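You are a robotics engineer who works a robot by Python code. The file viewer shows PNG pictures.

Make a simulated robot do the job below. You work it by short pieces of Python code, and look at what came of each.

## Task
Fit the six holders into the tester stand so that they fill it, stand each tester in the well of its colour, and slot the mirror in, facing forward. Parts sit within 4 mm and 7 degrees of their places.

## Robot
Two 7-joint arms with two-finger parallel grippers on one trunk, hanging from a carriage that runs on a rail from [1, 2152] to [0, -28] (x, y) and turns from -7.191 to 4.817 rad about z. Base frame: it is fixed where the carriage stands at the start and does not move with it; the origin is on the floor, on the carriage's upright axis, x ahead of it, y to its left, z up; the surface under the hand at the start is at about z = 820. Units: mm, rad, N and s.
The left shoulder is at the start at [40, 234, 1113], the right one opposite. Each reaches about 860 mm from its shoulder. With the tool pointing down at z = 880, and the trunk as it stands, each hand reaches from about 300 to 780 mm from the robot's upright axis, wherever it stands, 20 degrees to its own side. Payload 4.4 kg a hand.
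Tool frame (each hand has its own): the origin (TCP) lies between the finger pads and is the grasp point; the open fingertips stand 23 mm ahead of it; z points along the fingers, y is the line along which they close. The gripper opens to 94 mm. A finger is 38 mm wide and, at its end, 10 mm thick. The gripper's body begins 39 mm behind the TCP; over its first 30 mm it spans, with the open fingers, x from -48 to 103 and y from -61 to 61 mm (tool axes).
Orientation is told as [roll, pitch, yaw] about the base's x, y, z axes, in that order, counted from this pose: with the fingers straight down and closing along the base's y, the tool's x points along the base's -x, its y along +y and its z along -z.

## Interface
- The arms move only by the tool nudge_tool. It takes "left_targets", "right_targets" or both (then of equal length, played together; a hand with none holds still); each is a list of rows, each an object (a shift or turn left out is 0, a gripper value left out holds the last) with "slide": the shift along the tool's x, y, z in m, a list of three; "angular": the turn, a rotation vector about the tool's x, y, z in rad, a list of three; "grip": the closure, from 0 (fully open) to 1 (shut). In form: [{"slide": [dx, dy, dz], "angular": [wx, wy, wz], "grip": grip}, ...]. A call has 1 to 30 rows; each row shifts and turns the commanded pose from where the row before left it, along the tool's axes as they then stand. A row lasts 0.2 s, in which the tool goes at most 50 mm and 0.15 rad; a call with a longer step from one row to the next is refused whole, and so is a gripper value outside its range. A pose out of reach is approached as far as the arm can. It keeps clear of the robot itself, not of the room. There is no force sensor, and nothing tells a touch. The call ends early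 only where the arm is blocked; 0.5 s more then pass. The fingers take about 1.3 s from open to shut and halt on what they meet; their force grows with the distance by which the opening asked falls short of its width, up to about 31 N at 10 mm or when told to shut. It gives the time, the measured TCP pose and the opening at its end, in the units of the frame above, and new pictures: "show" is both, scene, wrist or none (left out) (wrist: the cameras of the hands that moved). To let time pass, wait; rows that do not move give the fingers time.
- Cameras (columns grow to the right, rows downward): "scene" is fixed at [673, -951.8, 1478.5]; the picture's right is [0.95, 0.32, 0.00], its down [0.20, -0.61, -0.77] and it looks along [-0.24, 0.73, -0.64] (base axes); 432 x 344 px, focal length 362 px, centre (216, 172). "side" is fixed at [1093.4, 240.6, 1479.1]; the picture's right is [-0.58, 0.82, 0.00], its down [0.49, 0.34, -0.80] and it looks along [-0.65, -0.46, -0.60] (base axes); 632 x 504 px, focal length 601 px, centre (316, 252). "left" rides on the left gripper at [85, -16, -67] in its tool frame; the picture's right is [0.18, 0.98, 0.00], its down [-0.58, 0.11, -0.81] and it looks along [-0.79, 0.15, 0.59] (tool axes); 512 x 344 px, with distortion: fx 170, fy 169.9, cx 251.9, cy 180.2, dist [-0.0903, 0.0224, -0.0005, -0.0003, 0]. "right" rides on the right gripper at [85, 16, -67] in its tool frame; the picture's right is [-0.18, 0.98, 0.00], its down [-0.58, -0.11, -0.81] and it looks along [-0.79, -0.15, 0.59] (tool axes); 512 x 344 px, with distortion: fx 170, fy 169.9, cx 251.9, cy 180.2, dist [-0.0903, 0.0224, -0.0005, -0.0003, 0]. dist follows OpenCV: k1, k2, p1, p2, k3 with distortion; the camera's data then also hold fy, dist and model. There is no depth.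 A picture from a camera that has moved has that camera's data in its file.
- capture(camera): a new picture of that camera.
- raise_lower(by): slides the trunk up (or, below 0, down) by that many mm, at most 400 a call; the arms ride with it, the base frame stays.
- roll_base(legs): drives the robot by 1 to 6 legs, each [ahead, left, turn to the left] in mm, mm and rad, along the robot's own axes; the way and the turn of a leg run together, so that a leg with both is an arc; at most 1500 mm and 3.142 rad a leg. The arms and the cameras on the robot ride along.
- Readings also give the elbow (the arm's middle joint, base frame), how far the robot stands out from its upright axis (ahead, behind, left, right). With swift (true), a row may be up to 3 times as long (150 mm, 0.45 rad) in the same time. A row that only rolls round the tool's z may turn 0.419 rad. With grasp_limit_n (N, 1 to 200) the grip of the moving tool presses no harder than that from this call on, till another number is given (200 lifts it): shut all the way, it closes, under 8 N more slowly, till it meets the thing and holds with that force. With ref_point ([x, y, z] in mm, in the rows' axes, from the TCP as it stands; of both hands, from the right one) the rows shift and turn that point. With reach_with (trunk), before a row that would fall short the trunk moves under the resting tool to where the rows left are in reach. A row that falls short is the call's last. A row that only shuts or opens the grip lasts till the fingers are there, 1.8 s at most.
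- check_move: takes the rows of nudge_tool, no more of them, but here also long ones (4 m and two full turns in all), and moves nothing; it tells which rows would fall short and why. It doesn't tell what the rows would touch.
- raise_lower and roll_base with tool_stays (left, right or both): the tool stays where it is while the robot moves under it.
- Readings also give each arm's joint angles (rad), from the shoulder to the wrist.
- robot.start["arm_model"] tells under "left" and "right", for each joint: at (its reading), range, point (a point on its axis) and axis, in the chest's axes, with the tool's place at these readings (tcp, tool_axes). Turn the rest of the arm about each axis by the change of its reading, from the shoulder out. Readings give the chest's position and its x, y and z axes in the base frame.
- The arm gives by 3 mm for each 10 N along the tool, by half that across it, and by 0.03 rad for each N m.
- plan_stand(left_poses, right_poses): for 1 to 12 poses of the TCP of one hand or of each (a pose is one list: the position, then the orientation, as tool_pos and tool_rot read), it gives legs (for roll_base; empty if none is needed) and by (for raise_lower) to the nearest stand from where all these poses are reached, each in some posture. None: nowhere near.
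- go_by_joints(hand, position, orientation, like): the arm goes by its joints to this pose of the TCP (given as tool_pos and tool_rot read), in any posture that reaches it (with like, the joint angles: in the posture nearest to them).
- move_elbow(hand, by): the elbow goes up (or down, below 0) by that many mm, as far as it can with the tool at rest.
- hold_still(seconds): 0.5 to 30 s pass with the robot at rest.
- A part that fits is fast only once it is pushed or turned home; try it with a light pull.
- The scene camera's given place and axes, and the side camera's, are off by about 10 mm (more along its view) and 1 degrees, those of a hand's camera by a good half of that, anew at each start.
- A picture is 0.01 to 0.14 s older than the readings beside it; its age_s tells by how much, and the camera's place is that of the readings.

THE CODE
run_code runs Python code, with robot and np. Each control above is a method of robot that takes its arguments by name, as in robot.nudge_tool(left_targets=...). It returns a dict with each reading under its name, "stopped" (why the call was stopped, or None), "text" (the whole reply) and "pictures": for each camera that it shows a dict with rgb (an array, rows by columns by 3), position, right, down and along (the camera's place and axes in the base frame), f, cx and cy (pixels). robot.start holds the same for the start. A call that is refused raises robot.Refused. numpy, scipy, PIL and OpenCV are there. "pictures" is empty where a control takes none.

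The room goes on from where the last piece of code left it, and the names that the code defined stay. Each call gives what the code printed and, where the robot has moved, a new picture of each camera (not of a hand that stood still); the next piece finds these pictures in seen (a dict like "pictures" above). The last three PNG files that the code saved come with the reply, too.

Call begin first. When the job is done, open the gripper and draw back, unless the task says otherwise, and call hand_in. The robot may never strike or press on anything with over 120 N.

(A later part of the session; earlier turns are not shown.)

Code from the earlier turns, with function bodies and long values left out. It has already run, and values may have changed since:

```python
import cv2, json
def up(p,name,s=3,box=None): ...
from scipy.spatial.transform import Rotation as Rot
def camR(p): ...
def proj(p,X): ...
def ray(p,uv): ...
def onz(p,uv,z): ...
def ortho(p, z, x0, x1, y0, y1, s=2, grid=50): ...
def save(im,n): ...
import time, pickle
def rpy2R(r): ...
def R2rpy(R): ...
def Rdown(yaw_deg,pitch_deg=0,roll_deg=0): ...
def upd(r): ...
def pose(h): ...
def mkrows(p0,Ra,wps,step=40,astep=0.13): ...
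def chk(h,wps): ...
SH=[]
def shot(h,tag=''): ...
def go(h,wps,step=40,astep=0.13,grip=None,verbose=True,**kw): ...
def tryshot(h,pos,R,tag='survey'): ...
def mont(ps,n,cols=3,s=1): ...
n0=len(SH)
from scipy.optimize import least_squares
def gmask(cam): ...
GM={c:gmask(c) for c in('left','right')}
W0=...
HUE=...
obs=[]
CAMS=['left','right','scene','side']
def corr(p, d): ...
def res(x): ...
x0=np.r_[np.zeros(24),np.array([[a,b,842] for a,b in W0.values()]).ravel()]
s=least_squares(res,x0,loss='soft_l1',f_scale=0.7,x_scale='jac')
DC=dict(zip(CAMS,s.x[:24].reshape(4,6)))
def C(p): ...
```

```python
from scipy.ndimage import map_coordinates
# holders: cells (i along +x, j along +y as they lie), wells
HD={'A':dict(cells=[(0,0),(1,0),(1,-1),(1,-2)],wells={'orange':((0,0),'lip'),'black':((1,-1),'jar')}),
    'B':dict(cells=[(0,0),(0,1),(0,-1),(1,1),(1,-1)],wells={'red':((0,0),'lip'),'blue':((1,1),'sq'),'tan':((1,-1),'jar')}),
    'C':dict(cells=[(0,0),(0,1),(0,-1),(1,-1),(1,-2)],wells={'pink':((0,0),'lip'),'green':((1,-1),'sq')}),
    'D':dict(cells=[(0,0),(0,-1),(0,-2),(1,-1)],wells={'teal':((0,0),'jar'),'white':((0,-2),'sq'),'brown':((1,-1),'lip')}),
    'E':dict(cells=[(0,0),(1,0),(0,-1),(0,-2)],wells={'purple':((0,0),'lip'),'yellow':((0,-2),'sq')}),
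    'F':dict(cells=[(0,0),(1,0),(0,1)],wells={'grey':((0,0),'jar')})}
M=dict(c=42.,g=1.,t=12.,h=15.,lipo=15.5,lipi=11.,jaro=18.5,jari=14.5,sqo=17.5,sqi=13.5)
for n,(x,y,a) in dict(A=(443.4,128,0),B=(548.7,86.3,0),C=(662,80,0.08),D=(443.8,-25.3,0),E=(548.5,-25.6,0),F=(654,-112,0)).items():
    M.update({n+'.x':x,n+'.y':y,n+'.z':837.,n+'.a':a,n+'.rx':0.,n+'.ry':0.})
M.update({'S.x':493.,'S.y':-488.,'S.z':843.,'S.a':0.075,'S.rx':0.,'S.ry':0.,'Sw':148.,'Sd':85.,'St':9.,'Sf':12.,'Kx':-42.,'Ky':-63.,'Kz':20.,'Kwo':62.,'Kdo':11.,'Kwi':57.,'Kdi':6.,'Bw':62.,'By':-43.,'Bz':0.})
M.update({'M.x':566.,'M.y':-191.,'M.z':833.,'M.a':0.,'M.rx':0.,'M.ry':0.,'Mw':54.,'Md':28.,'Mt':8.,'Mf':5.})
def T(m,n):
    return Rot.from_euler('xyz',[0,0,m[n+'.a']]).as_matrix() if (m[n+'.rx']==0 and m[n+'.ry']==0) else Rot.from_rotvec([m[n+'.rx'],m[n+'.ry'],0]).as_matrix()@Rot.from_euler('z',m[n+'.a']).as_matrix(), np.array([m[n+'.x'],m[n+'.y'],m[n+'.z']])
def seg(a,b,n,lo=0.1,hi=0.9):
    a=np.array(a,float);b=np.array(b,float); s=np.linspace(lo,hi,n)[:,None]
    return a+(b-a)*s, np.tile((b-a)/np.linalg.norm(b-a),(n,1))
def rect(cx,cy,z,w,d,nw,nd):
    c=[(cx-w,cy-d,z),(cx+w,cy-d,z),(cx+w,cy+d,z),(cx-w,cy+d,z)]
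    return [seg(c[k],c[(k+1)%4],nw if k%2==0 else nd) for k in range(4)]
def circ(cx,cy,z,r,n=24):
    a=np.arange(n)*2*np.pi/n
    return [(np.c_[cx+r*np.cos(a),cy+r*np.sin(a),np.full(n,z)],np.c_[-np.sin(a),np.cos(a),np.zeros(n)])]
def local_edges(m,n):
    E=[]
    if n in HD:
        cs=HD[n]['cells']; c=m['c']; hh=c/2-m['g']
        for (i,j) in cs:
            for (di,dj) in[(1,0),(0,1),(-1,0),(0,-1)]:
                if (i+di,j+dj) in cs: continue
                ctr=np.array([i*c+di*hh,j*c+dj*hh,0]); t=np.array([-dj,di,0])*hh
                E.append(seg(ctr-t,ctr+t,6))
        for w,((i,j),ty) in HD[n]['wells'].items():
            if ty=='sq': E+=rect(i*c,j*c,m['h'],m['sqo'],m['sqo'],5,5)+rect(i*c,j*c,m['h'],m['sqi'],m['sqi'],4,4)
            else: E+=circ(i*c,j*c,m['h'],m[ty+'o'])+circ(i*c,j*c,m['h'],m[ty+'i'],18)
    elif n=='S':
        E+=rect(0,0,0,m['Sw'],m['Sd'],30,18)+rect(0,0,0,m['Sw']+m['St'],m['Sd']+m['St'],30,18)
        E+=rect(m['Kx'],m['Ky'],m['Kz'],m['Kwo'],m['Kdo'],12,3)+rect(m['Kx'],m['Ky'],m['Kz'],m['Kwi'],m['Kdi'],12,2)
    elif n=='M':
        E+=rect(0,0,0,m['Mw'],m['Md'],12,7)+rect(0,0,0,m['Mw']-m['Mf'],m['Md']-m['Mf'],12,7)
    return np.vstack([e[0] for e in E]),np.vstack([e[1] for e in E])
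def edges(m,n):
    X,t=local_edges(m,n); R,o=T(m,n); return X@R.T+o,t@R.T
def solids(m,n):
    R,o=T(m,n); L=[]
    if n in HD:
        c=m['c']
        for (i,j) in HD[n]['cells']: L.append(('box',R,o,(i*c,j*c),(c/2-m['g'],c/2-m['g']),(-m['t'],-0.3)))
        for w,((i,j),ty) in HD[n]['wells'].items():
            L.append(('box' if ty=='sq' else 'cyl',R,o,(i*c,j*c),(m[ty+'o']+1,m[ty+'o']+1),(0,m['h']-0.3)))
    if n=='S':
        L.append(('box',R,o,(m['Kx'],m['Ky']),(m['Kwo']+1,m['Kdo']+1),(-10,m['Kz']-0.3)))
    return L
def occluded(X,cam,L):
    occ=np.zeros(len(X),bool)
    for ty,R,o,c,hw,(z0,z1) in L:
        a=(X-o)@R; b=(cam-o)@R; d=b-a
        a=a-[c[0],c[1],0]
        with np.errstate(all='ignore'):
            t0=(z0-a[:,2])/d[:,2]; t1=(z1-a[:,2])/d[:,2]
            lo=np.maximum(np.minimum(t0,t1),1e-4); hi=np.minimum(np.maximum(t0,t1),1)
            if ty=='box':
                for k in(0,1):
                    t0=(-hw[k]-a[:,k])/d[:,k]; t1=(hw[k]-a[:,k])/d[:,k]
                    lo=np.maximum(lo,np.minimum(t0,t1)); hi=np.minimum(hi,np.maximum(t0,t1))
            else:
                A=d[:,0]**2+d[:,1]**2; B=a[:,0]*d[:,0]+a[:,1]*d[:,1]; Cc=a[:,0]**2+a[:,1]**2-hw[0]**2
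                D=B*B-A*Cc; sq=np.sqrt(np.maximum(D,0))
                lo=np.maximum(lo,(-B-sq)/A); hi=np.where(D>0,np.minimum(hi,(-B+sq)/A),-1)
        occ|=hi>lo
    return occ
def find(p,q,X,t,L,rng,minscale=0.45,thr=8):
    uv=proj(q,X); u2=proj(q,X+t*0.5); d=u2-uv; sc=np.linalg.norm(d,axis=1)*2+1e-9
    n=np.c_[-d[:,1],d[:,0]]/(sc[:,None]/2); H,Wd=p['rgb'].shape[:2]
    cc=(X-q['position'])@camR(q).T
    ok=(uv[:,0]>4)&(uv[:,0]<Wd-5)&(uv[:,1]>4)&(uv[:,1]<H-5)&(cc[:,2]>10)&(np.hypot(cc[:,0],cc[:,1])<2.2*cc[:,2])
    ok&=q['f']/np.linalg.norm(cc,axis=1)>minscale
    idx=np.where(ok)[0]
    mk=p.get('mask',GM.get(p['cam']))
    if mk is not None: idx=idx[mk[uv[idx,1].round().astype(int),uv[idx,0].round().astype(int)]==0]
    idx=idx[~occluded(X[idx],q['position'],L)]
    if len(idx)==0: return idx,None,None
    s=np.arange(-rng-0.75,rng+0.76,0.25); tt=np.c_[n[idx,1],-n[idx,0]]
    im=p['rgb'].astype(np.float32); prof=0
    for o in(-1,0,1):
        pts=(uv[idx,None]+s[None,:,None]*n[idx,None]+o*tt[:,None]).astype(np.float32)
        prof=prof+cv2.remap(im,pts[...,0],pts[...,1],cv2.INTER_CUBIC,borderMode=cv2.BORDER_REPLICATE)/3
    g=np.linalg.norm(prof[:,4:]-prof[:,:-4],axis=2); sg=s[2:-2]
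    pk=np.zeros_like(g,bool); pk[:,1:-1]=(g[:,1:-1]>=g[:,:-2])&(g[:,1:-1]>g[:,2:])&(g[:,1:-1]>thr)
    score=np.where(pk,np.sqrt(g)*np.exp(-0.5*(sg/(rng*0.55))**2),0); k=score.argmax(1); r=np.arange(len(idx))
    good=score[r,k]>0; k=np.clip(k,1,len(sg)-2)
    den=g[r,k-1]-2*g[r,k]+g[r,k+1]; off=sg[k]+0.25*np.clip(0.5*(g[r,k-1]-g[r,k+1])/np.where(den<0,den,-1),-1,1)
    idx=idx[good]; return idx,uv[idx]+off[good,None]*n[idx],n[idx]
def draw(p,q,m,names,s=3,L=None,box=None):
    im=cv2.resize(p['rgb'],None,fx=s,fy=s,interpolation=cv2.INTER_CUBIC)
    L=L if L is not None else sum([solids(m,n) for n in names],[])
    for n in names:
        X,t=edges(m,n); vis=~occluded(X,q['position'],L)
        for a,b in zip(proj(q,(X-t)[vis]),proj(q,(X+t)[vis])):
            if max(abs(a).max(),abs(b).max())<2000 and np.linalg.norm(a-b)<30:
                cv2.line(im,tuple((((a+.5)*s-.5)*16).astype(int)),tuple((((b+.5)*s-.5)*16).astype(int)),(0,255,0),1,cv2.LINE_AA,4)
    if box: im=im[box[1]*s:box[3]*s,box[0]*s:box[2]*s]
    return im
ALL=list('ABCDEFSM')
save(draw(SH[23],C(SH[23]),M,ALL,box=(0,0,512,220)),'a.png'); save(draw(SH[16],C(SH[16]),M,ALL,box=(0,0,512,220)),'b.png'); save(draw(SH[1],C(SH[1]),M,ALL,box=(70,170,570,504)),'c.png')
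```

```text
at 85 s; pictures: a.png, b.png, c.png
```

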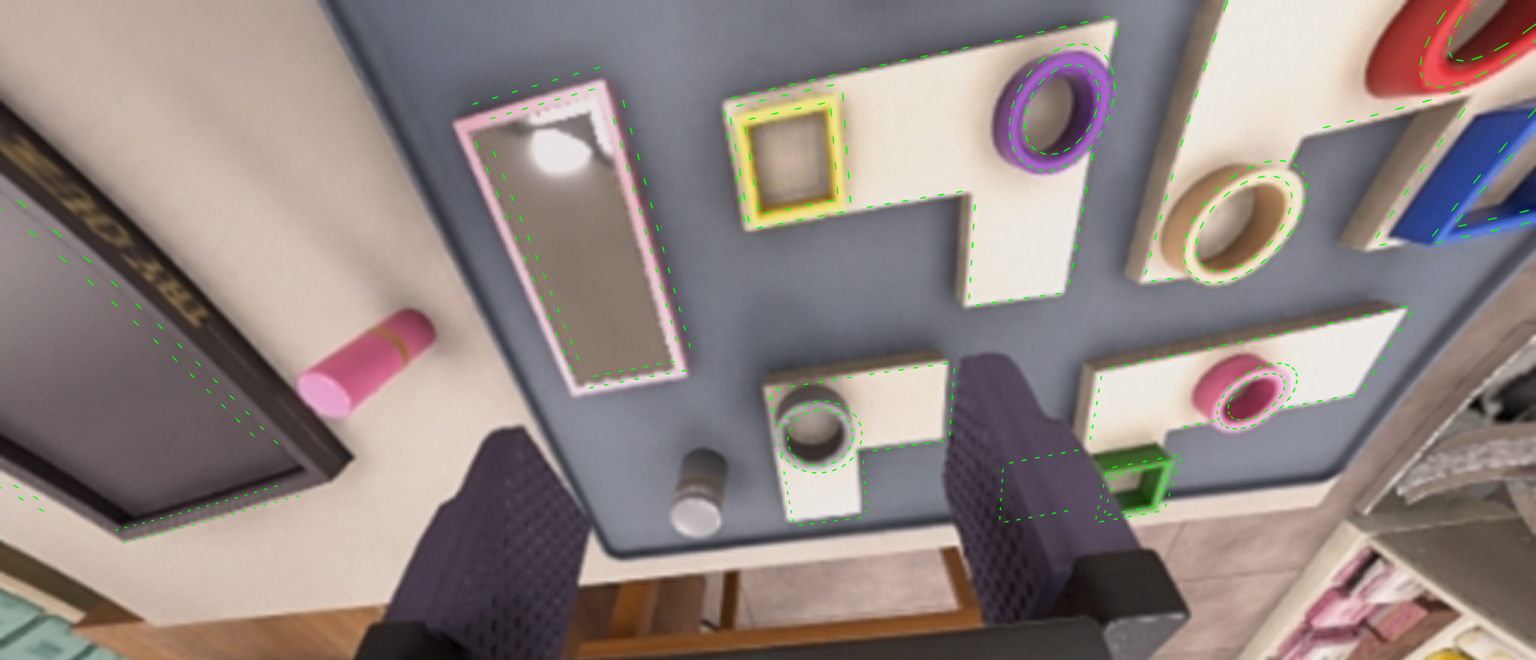

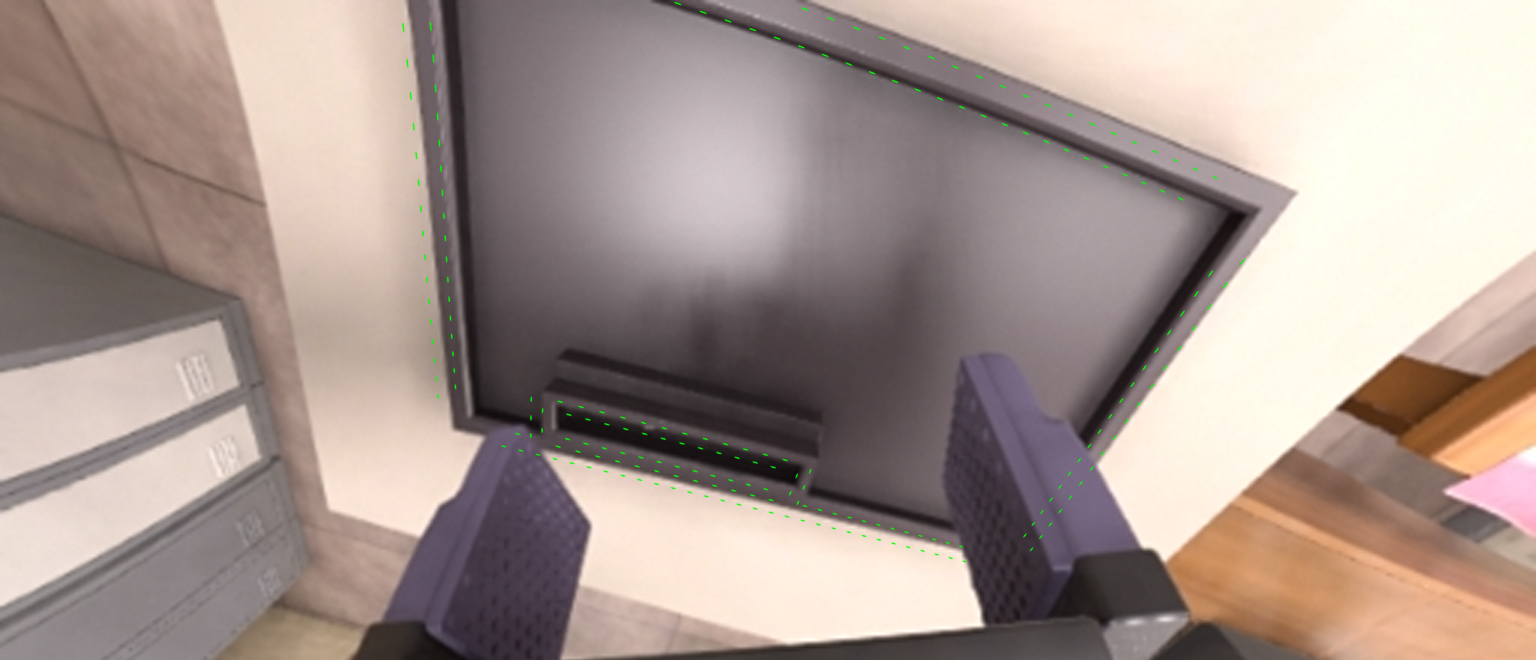

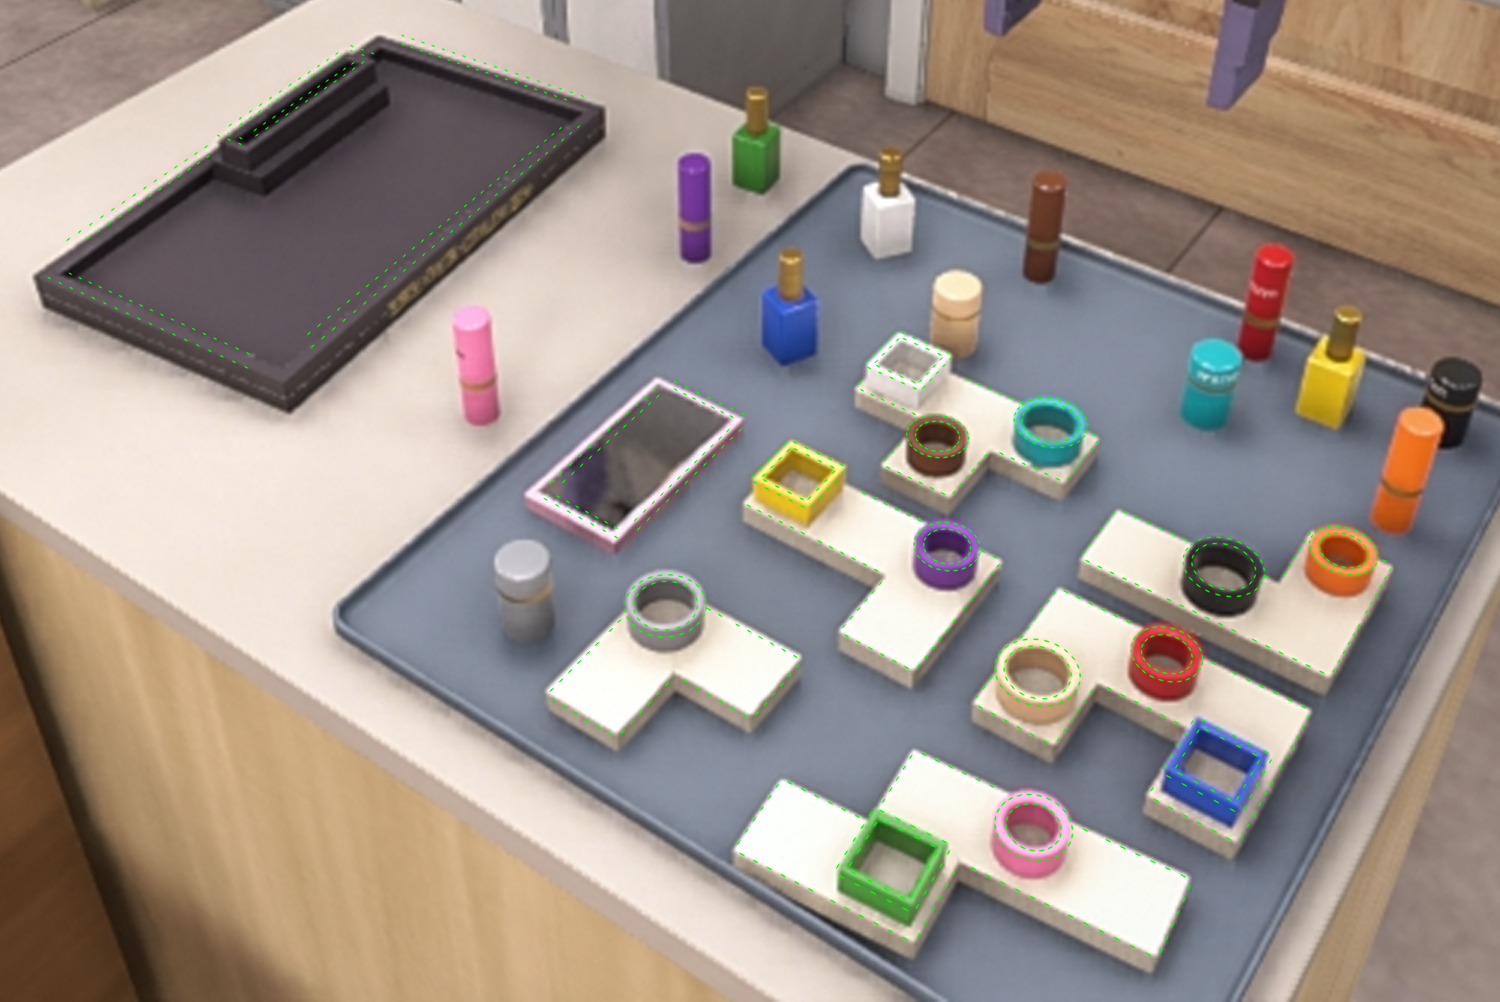

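```python
import scipy.sparse as sp
def qview(p,DCv=None,dv=None):
    q=corr(p,(DCv or DC)[p['cam']])
    d=p.get('dv') if dv is None else dv
    return corr(q,d) if d is not None else q
EXTRA=[]  # further occluders
def BA(views,names,free,rng,fit_cam=True,fit_view=True,iters=3,sig=(0.7,0.0015),minscale=0.45,m=None,occn=None,verbose=True,prior={}):
    m=M if m is None else m
    L=sum([solids(m,n) for n in (occn or names)],[])+EXTRA
    def allX(mm):
        e=[edges(mm,n) for n in names]; return np.vstack([a[0] for a in e]),np.vstack([a[1] for a in e])
    X,t=allX(m); O=[]
    for p in views:
        idx,uv,n=find(p,qview(p),X,t,L,rng,minscale)
        if len(idx)>8: O.append((p,idx,uv,n))
    cams=sorted(set(o[0]['cam'] for o in O)) if fit_cam else []
    vs=[k for k,o in enumerate(O) if o[0]['cam'] in GM] if fit_view else []
    N=len(free)+6*len(cams)+6*len(vs); eps=np.array([.01]*3+[1e-5]*3)
    for it in range(iters):
        X,_=allX(m); dX=[]
        for f in free:
            mm=dict(m); e=1e-5 if f[-2:] in('.a','rx','ry') else .01; mm[f]+=e; dX.append((allX(mm)[0]-X)/e)
        dX=np.array(dX) if free else np.zeros((0,)+X.shape)
        H=np.zeros((N,N)); b=np.zeros(N); allr=[]
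        for k,(p,idx,uv,n) in enumerate(O):
            q=qview(p); f0=lambda qq,XX:((proj(qq,XX)-uv)*n).sum(1)
            r=f0(q,X[idx]); allr.append(r)
            G=np.stack([(f0(q,X[idx]+np.eye(3)[a]*.01)-r)/.01 for a in range(3)],1)
            J=np.zeros((len(idx),N)); J[:,:len(free)]=np.einsum('fia,ia->if',dX[:,idx],G)
            Jc=np.stack([(f0(corr(q,np.eye(6)[a]*eps[a]),X[idx])-r)/eps[a] for a in range(6)],1)
            if p['cam'] in cams: o=len(free)+6*cams.index(p['cam']); J[:,o:o+6]=Jc
            if k in vs: o=len(free)+6*len(cams)+6*vs.index(k); J[:,o:o+6]=Jc
            sc=max(0.3,rng*0.2); w=1/(1+(r/sc)**2)**2/(0.9**2)
            H+=J.T@(J*w[:,None]); b-=J.T@(r*w)
        for a,f in enumerate(free):
            H[a,a]+=1e-3
            if f in prior: H[a,a]+=1/prior[f][1]**2; b[a]-=(m[f]-prior[f][0])/prior[f][1]**2
        for a,c in enumerate(cams):
            o=len(free)+6*a; w=1/np.array([10]*3+[.02]*3)**2; H[range(o,o+6),range(o,o+6)]+=w; b[o:o+6]-=w*DC[c]
        for a,k in enumerate(vs):
            o=len(free)+6*len(cams)+6*a; w=1/np.array([sig[0]]*3+[sig[1]]*3)**2; H[range(o,o+6),range(o,o+6)]+=w; b[o:o+6]-=w*O[k][0].get('dv',np.zeros(6))
        d=np.linalg.solve(H,b)
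        for a,f in enumerate(free): m[f]+=d[a]
        for a,c in enumerate(cams): DC[c]=DC[c]+d[len(free)+6*a:][:6]
        for a,k in enumerate(vs): O[k][0]['dv']=O[k][0].get('dv',np.zeros(6))+d[len(free)+6*len(cams)+6*a:][:6]
    r=np.concatenate(allr)
    if verbose: print('n',len(r),'med',np.median(abs(r)).round(3))
    return np.sqrt(np.diag(np.linalg.inv(H)))[:len(free)]
HN=list('ABCDEF')
freeH=[n+s for n in HN for s in('.x','.y','.z','.a')]+['C.rx','C.ry']
for rng in(4,3,3): BA(SH,HN,freeH,rng)
fr=freeH+['c','g','h','lipo','lipi','jaro','jari','sqo','sqi']
for rng in(2.5,2,2,1.5,1.5): BA(SH,HN,fr,rng)
print({k:round(M[k],3) for k in fr}); print(DC)
for i,p in enumerate(SH):
    if 'dv' in p:
        q=qview(p); q0=C(p)
        print(i,p['cam'],(q['position']-q0['position']).round(1),p['dv'][3:].round(4),' cam in tool(read)',(p['tR'].T@(q['position']-p['tp'])).round(1))
```

```text
n 11463 med 0.476
n 11502 med 0.35
n 11520 med 0.327
n 11529 med 0.199
n 11569 med 0.163
n 11596 med 0.159
n 11532 med 0.158
n 11536 med 0.159
{'A.x': np.float64(443.942), 'A.y': np.float64(129.678), 'A.z': np.float64(836.083), 'A.a': np.float64(-0.003), 'B.x': np.float64(549.034), 'B.y': np.float64(87.199), 'B.z': np.float64(836.085), 'B.a': np.float64(-0.003), 'C.x': np.float64(663.249), 'C.y': np.float64(79.73), 'C.z': np.float64(836.083), 'C.a': np.float64(0.086), 'D.x': np.float64(443.515), 'D.y': np.float64(-25.464), 'D.z': np.float64(836.071), 'D.a': np.float64(-0.004), 'E.x': np.float64(548.626), 'E.y': np.float64(-25.934), 'E.z': np.float64(835.971), 'E.a': np.float64(-0.003), 'F.x': np.float64(653.462), 'F.y': np.float64(-114.356), 'F.z': np.float64(835.948), 'F.a': np.float64(-0.003), 'C.rx': np.float64(0.001), 'C.ry': np.float64(0.003), 'c': np.float64(42.056), 'g': np.float64(0.68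), 'h': np.float64(16.335), 'lipo': np.float64(15.385), 'lipi': np.float64(10.865), 'jaro': np.float64(17.927), 'jari': np.float64(13.784), 'sqo': np.float64(16.516), 'sqi': np.float64(12.895)}
{'left': array([  1.85448528,   4.84780731, -14.69706516,  -0.00470799,  -0.00323397,   0.01361515]), 'right': array([2.25846335, 0.50192094, 2.44857613, 0.01215702, 0.00337961, 0.0012956 ]), 'scene': array([ 9.2166921 ,  1.27285773, -9.32845929,  0.00169033,  0.00154903,  0.01478562]), 'side': array([-3.48289156, -1.05973178, -0.59009979, -0.00304574,  0.00072857, -0.00066193])}
2 left [-0.5  0.7  0.1] [0.0005 0.0011 0.0007]  cam in tool(read) [ 93.5 -15.6 -78.2]
4 left [ 0.3 -0.2 -0.1] [-0.0003 -0.0005 -0.0002]  cam in tool(read) [ 94.2 -15.5 -78. ]
5 left [-0.8  1.  -1. ] [0.0012 0.0009 0.0009]  cam in tool(read) [ 93.4 -16.  -76.4]
6 left [-0.5  0.2 -0.8] [0.0007 0.0005 0.0005]  cam in tool(read) [ 92.4 -15.  -78.9]
7 left [-0.3  0.5  0.6] [-0.0001  0.0002  0.0003]  cam in tool(read) [ 92.8 -16.7 -78.4]
8 left [-0.4 -0.1 -0.2] [ 0.0004  0.0003 -0.0008]  cam in tool(read) [ 94.9 -15.6 -78. ]
9 left [-0.5 -0.5  0.5] [-0.0004 -0.0007 -0.0006]  cam in tool(read) [ 93.5 -16.2 -78.3]
10 left [-0.2 -0.6 -0.5] [-0.0005 -0.0002  0.    ]  cam in tool(read) [ 93.1 -16.3 -78. ]
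11 left [-1.2  1.1  0.8] [-0.0012 -0.0014 -0.0006]  cam in tool(read) [ 92.9 -16.2 -78. ]
12 left [-0.5  0.2  0.1] [ 0.0003 -0.0004 -0.0002]  cam in tool(read) [ 93.7 -15.6 -78.6]
13 left [-0.1  0.7  0.6] [-0.0007  0.0001  0.    ]  cam in tool(read) [ 94.2 -15.1 -78.7]
20 right [-0.4 -0.  -0.2] [ 0.0005  0.0005 -0.0002]  cam in tool(read) [ 80.7  18.4 -65.3]
21 right [ 0.3 -0.1  0.1] [-0.0004 -0.0001  0.0003]  cam in tool(read) [ 82.4  18.6 -65.4]
22 right [ 0.6 -0.1 -0.2] [-0.0007 -0.0002 -0.0005]  cam in tool(read) [ 83.9  18.5 -64.1]
23 right [-0.  -0.4  0.4] [-0.0003 -0.0004  0.0004]  cam in tool(read) [ 82.9  17.8 -66. ]
24 right [-0.4  0.  -0.1] [ 0.0005 -0.0002  0.0005]  cam in tool(read) [ 82.7  16.8 -65.7]
25 right [ 0.9 -0.6  0.1] [-0.001  -0.0005 -0.0002]  cam in tool(read) [ 82.7  18.9 -65.6]
26 right [ 0.2 -0.2 -0.6] [ 0.0003 -0.0002  0.0004]  cam in tool(read) [ 82.6  19.6 -66.3]
27 right [ 0.5 -0.2 -1. ] [ 0.0003 -0.0003  0.0002]  cam in tool(read) [ 81.6  18.6 -67.7]
28 right [ 0.7 -0.4  0.2] [ 0.0008 -0.0003  0.0004]  cam in tool(read) [ 83.2  17.9 -65.9]
29 right [ 1.  -0.8  0.4] [ 0.0013 -0.0002  0.0007]  cam in tool(read) [ 81.8  15.6 -65.6]
30 right [ 0.2 -0.1  0.1] [ 0.0003  0.0001 -0.0007]  cam in tool(read) [ 82.9  18.6 -65.3]
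31 right [0.7 0.2 0.3] [-0.0008  0.0005 -0.001 ]  cam in tool(read) [ 82.2  19.7 -65.9]
32 right [-0.3  0.3  0. ] [ 0.0003  0.0004 -0.    ]  cam in tool(read) [ 80.8  18.9 -66.3]
33 right [ 1.  -0.5  0.2] [-0.001   0.0009 -0.0001]  cam in tool(read) [ 82.2  16.4 -65.7]
at 85 s; pictures: none, as the robot has not moved
```

```python
M['C.rx']=0.;M['C.ry']=0.
save(ortho(qview(SH[16]),843,300,700,-630,-350,3.5,grid=20),'a.png')
save(ortho(qview(SH[18]),843,300,700,-630,-350,3.5,grid=20),'b.png')
# nominal mount (mean of camera data in tool frame)
MT={}
for h in('left','right'):
    ps=[p for p in SH if p['cam']==h]
    MT[h]=(np.mean([p['tR'].T@(p['position']-p['tp']) for p in ps],0),Rot.from_matrix([p['tR'].T@camR(p).T for p in ps]).mean().as_matrix())
    print(h,MT[h][0].round(2),MT[h][1].T.round(4))
def toolfromcam(p,refined=False):
    t,Rc=MT[p['cam']]; q=corr(p,p['dv']) if refined and 'dv' in p else p
    R=camR(q).T@Rc.T; return q['position']-R@t,R
ims=[]
for i in(6,23):
    p=SH[i]; tp,tR=toolfromcam(p); q=C(p); s=3
    im=cv2.resize(p['rgb'],None,fx=s,fy=s,interpolation=cv2.INTER_CUBIC)
    for sy in(-1,1):
        for X in([19,47,23],[-19,47,23],[19,57,23],[19,47,0],[19,47,-23],[-19,47,0],[-19,47,-23],[0,47,23]):
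            uv=proj(q,tp+tR@(np.array(X)*[1,sy,1])); cv2.circle(im,tuple(((uv+.5)*s).astype(int)),3,(0,255,0),-1)
    ims.append(im[300:750,300:1250])
save(np.vstack(ims),'c.png')
```

```text
left [ 84.32 -15.97 -65.54] [[ 0.1845  0.9828  0.0003]
 [-0.5808  0.1093 -0.8067]
 [-0.7929  0.1487  0.591 ]]
right [ 85.22  16.42 -66.65] [[-0.1837  0.983   0.0002]
 [-0.5814 -0.1085 -0.8064]
 [-0.7926 -0.1483  0.5914]]
at 85 s; pictures: a.png, b.png, c.png
```

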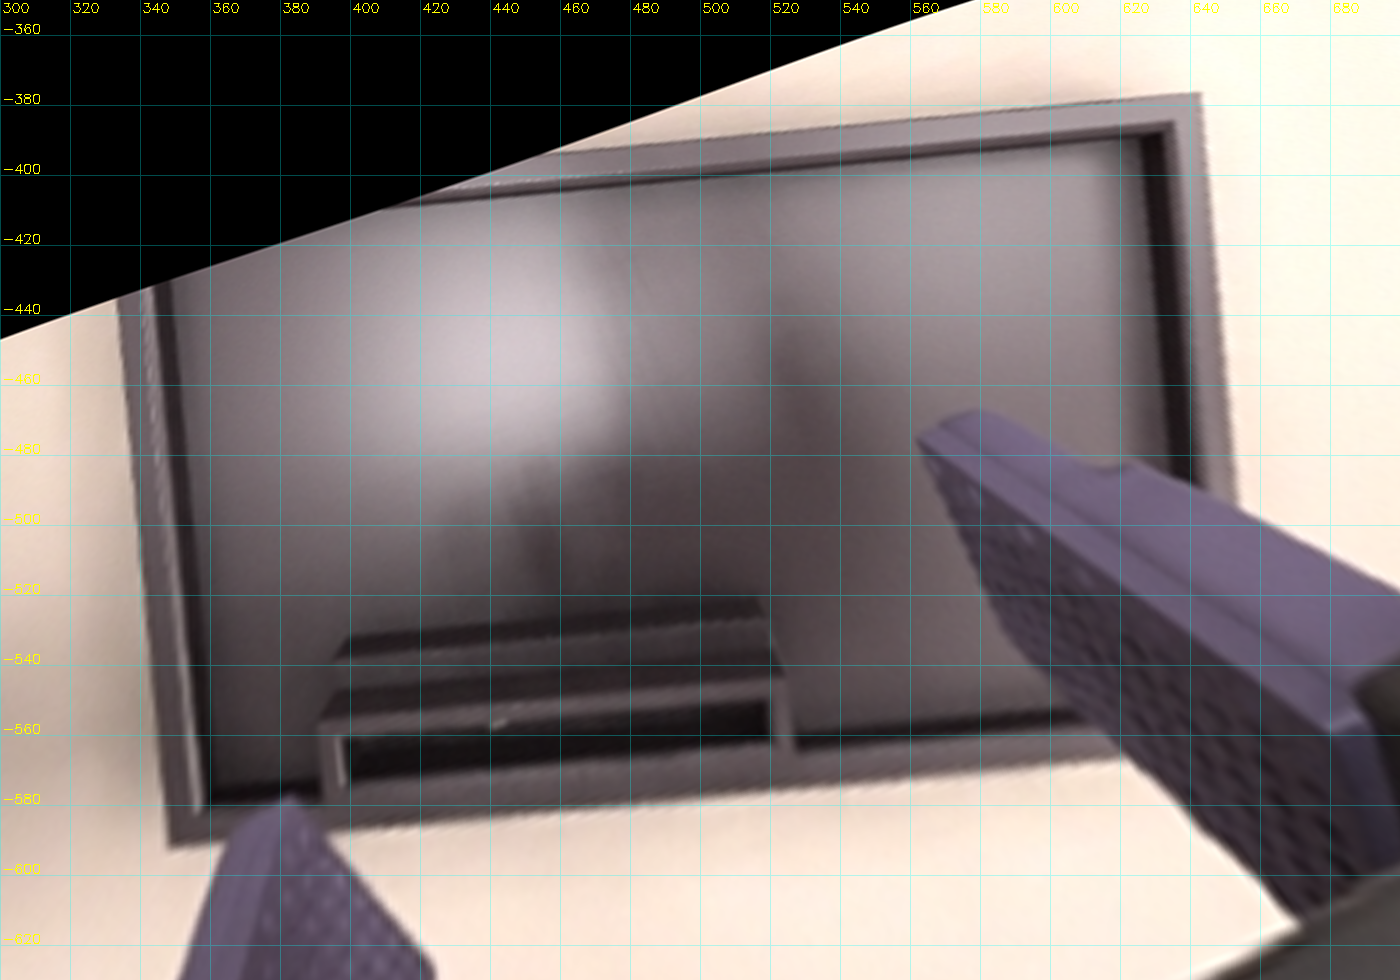

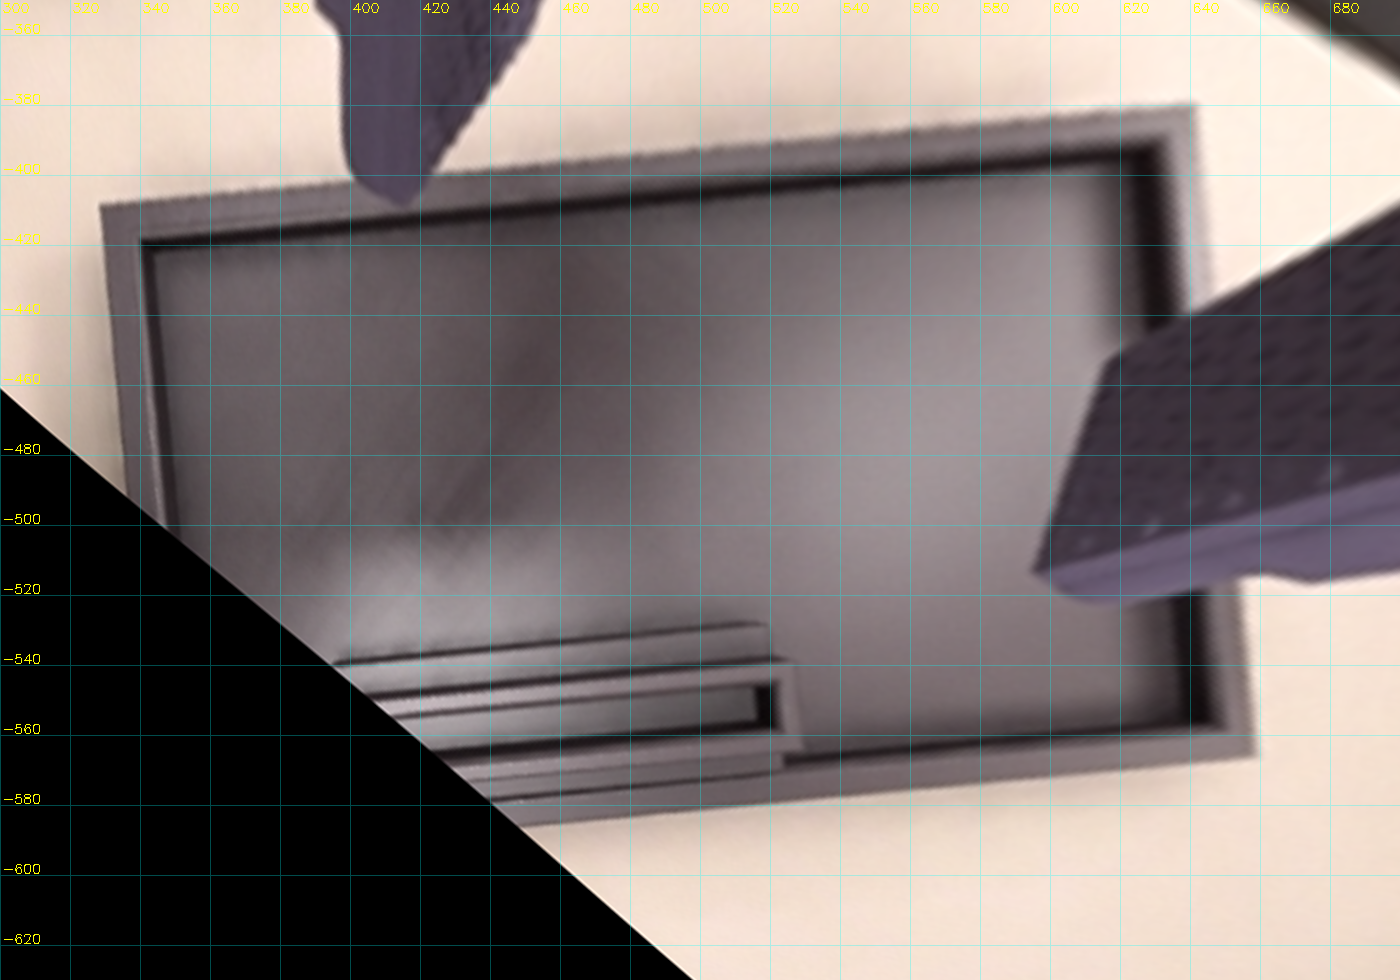

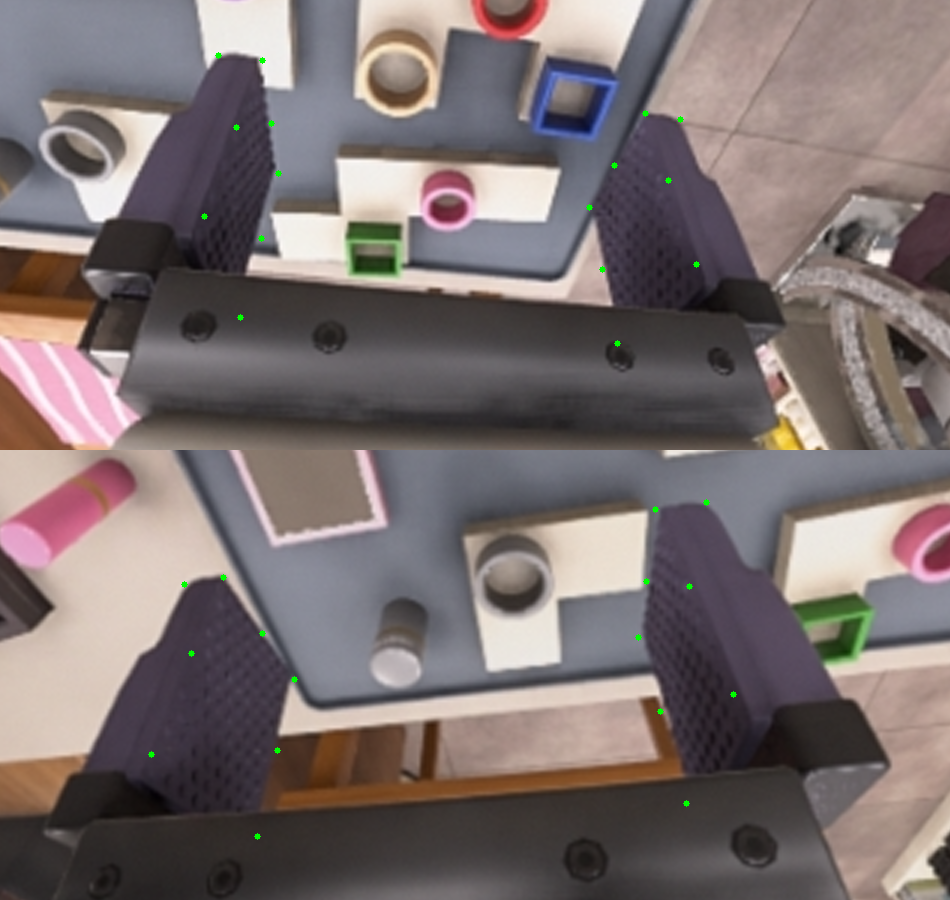

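```python
M.update({'S.x':494.5,'S.y':-486.,'S.z':845.,'S.a':0.093,'Kz':16.,'Kwo':61.,'Kdo':11.5,'Kwi':56.,'Kdi':7.,'M.x':565.,'M.y':-193.,'M.z':832.})
frS=['S.x','S.y','S.z','S.a']; frM=['M.x','M.y','M.z','M.a']
for rng in(3,3,2.5): BA(SH,['S','M'],frS+frM,rng,fit_cam=False,fit_view=False,occn=ALL)
frS2=frS+['Sw','Sd','St','Kx','Ky','Kz','Kwo','Kdo','Kwi','Kdi']; frM2=frM+['Mw','Md','Mf']
for rng in(2.5,2,2): BA(SH,['S','M'],frS2+frM2,rng,fit_cam=False,fit_view=False,occn=ALL)
fr=freeH[:-2]+['c','g','h','lipo','lipi','jaro','jari','sqo','sqi']
for rng in(2,1.5,1.5): BA(SH,ALL,fr+frS2+frM2,rng,sig=(0.5,0.001))
print({k:round(float(M[k]),3) for k in fr+frS2+frM2}); print(DC)
save(np.vstack([draw(SH[i],qview(SH[i]),M,ALL,box=(0,0,512,200)) for i in(16,18)]),'a.png'); save(np.vstack([draw(SH[i],qview(SH[i]),M,ALL,box=(0,0,512,200)) for i in(15,23)]),'b.png');save(draw(SH[1],C(SH[1]),M,ALL,box=(70,170,570,504)),'c.png')
```

```text
n 2316 med 0.859
n 2333 med 0.813
n 2305 med 0.703
n 2316 med 0.558
n 2334 med 0.43
n 2371 med 0.416
n 13987 med 0.18
n 13883 med 0.175
n 13883 med 0.173
{'A.x': 443.938, 'A.y': 129.549, 'A.z': 836.419, 'A.a': -0.002, 'B.x': 548.992, 'B.y': 87.127, 'B.z': 836.452, 'B.a': -0.003, 'C.x': 663.214, 'C.y': 79.708, 'C.z': 836.353, 'C.a': 0.085, 'D.x': 443.556, 'D.y': -25.469, 'D.z': 836.399, 'D.a': -0.004, 'E.x': 548.609, 'E.y': -25.925, 'E.z': 836.331, 'E.a': -0.003, 'F.x': 653.453, 'F.y': -114.303, 'F.z': 836.237, 'F.a': -0.002, 'c': 42.03, 'g': 0.678, 'h': 16.33, 'lipo': 15.357, 'lipi': 10.848, 'jaro': 17.92, 'jari': 13.761, 'sqo': 16.497, 'sqi': 12.897, 'S.x': 494.869, 'S.y': -486.686, 'S.z': 842.774, 'S.a': 0.094, 'Sw': 148.202, 'Sd': 84.616, 'St': 8.874, 'Kx': -41.434, 'Ky': -64.273, 'Kz': 14.823, 'Kwo': 61.755, 'Kdo': 11.76, 'Kwi': 57.502, 'Kdi':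 7.383, 'M.x': 566.579, 'M.y': -194.244, 'M.z': 833.422, 'M.a': -0.002, 'Mw': 52.631, 'Md': 26.791, 'Mf': 0.06}
{'left': array([  1.61807762,   5.04811119, -14.79981493,  -0.00459589,  -0.00247706,   0.01383482]), 'right': array([2.3806218 , 0.39914302, 2.31213661, 0.0111484 , 0.00280389, 0.00089136]), 'scene': array([ 1.84964049,  0.50241627, -3.40430354, -0.00118315,  0.01019044,  0.00703999]), 'side': array([-3.51180609, -1.67625025, -0.65853804, -0.00351645,  0.00061794, -0.00123118])}
at 85 s; pictures: a.png, b.png, c.png
```

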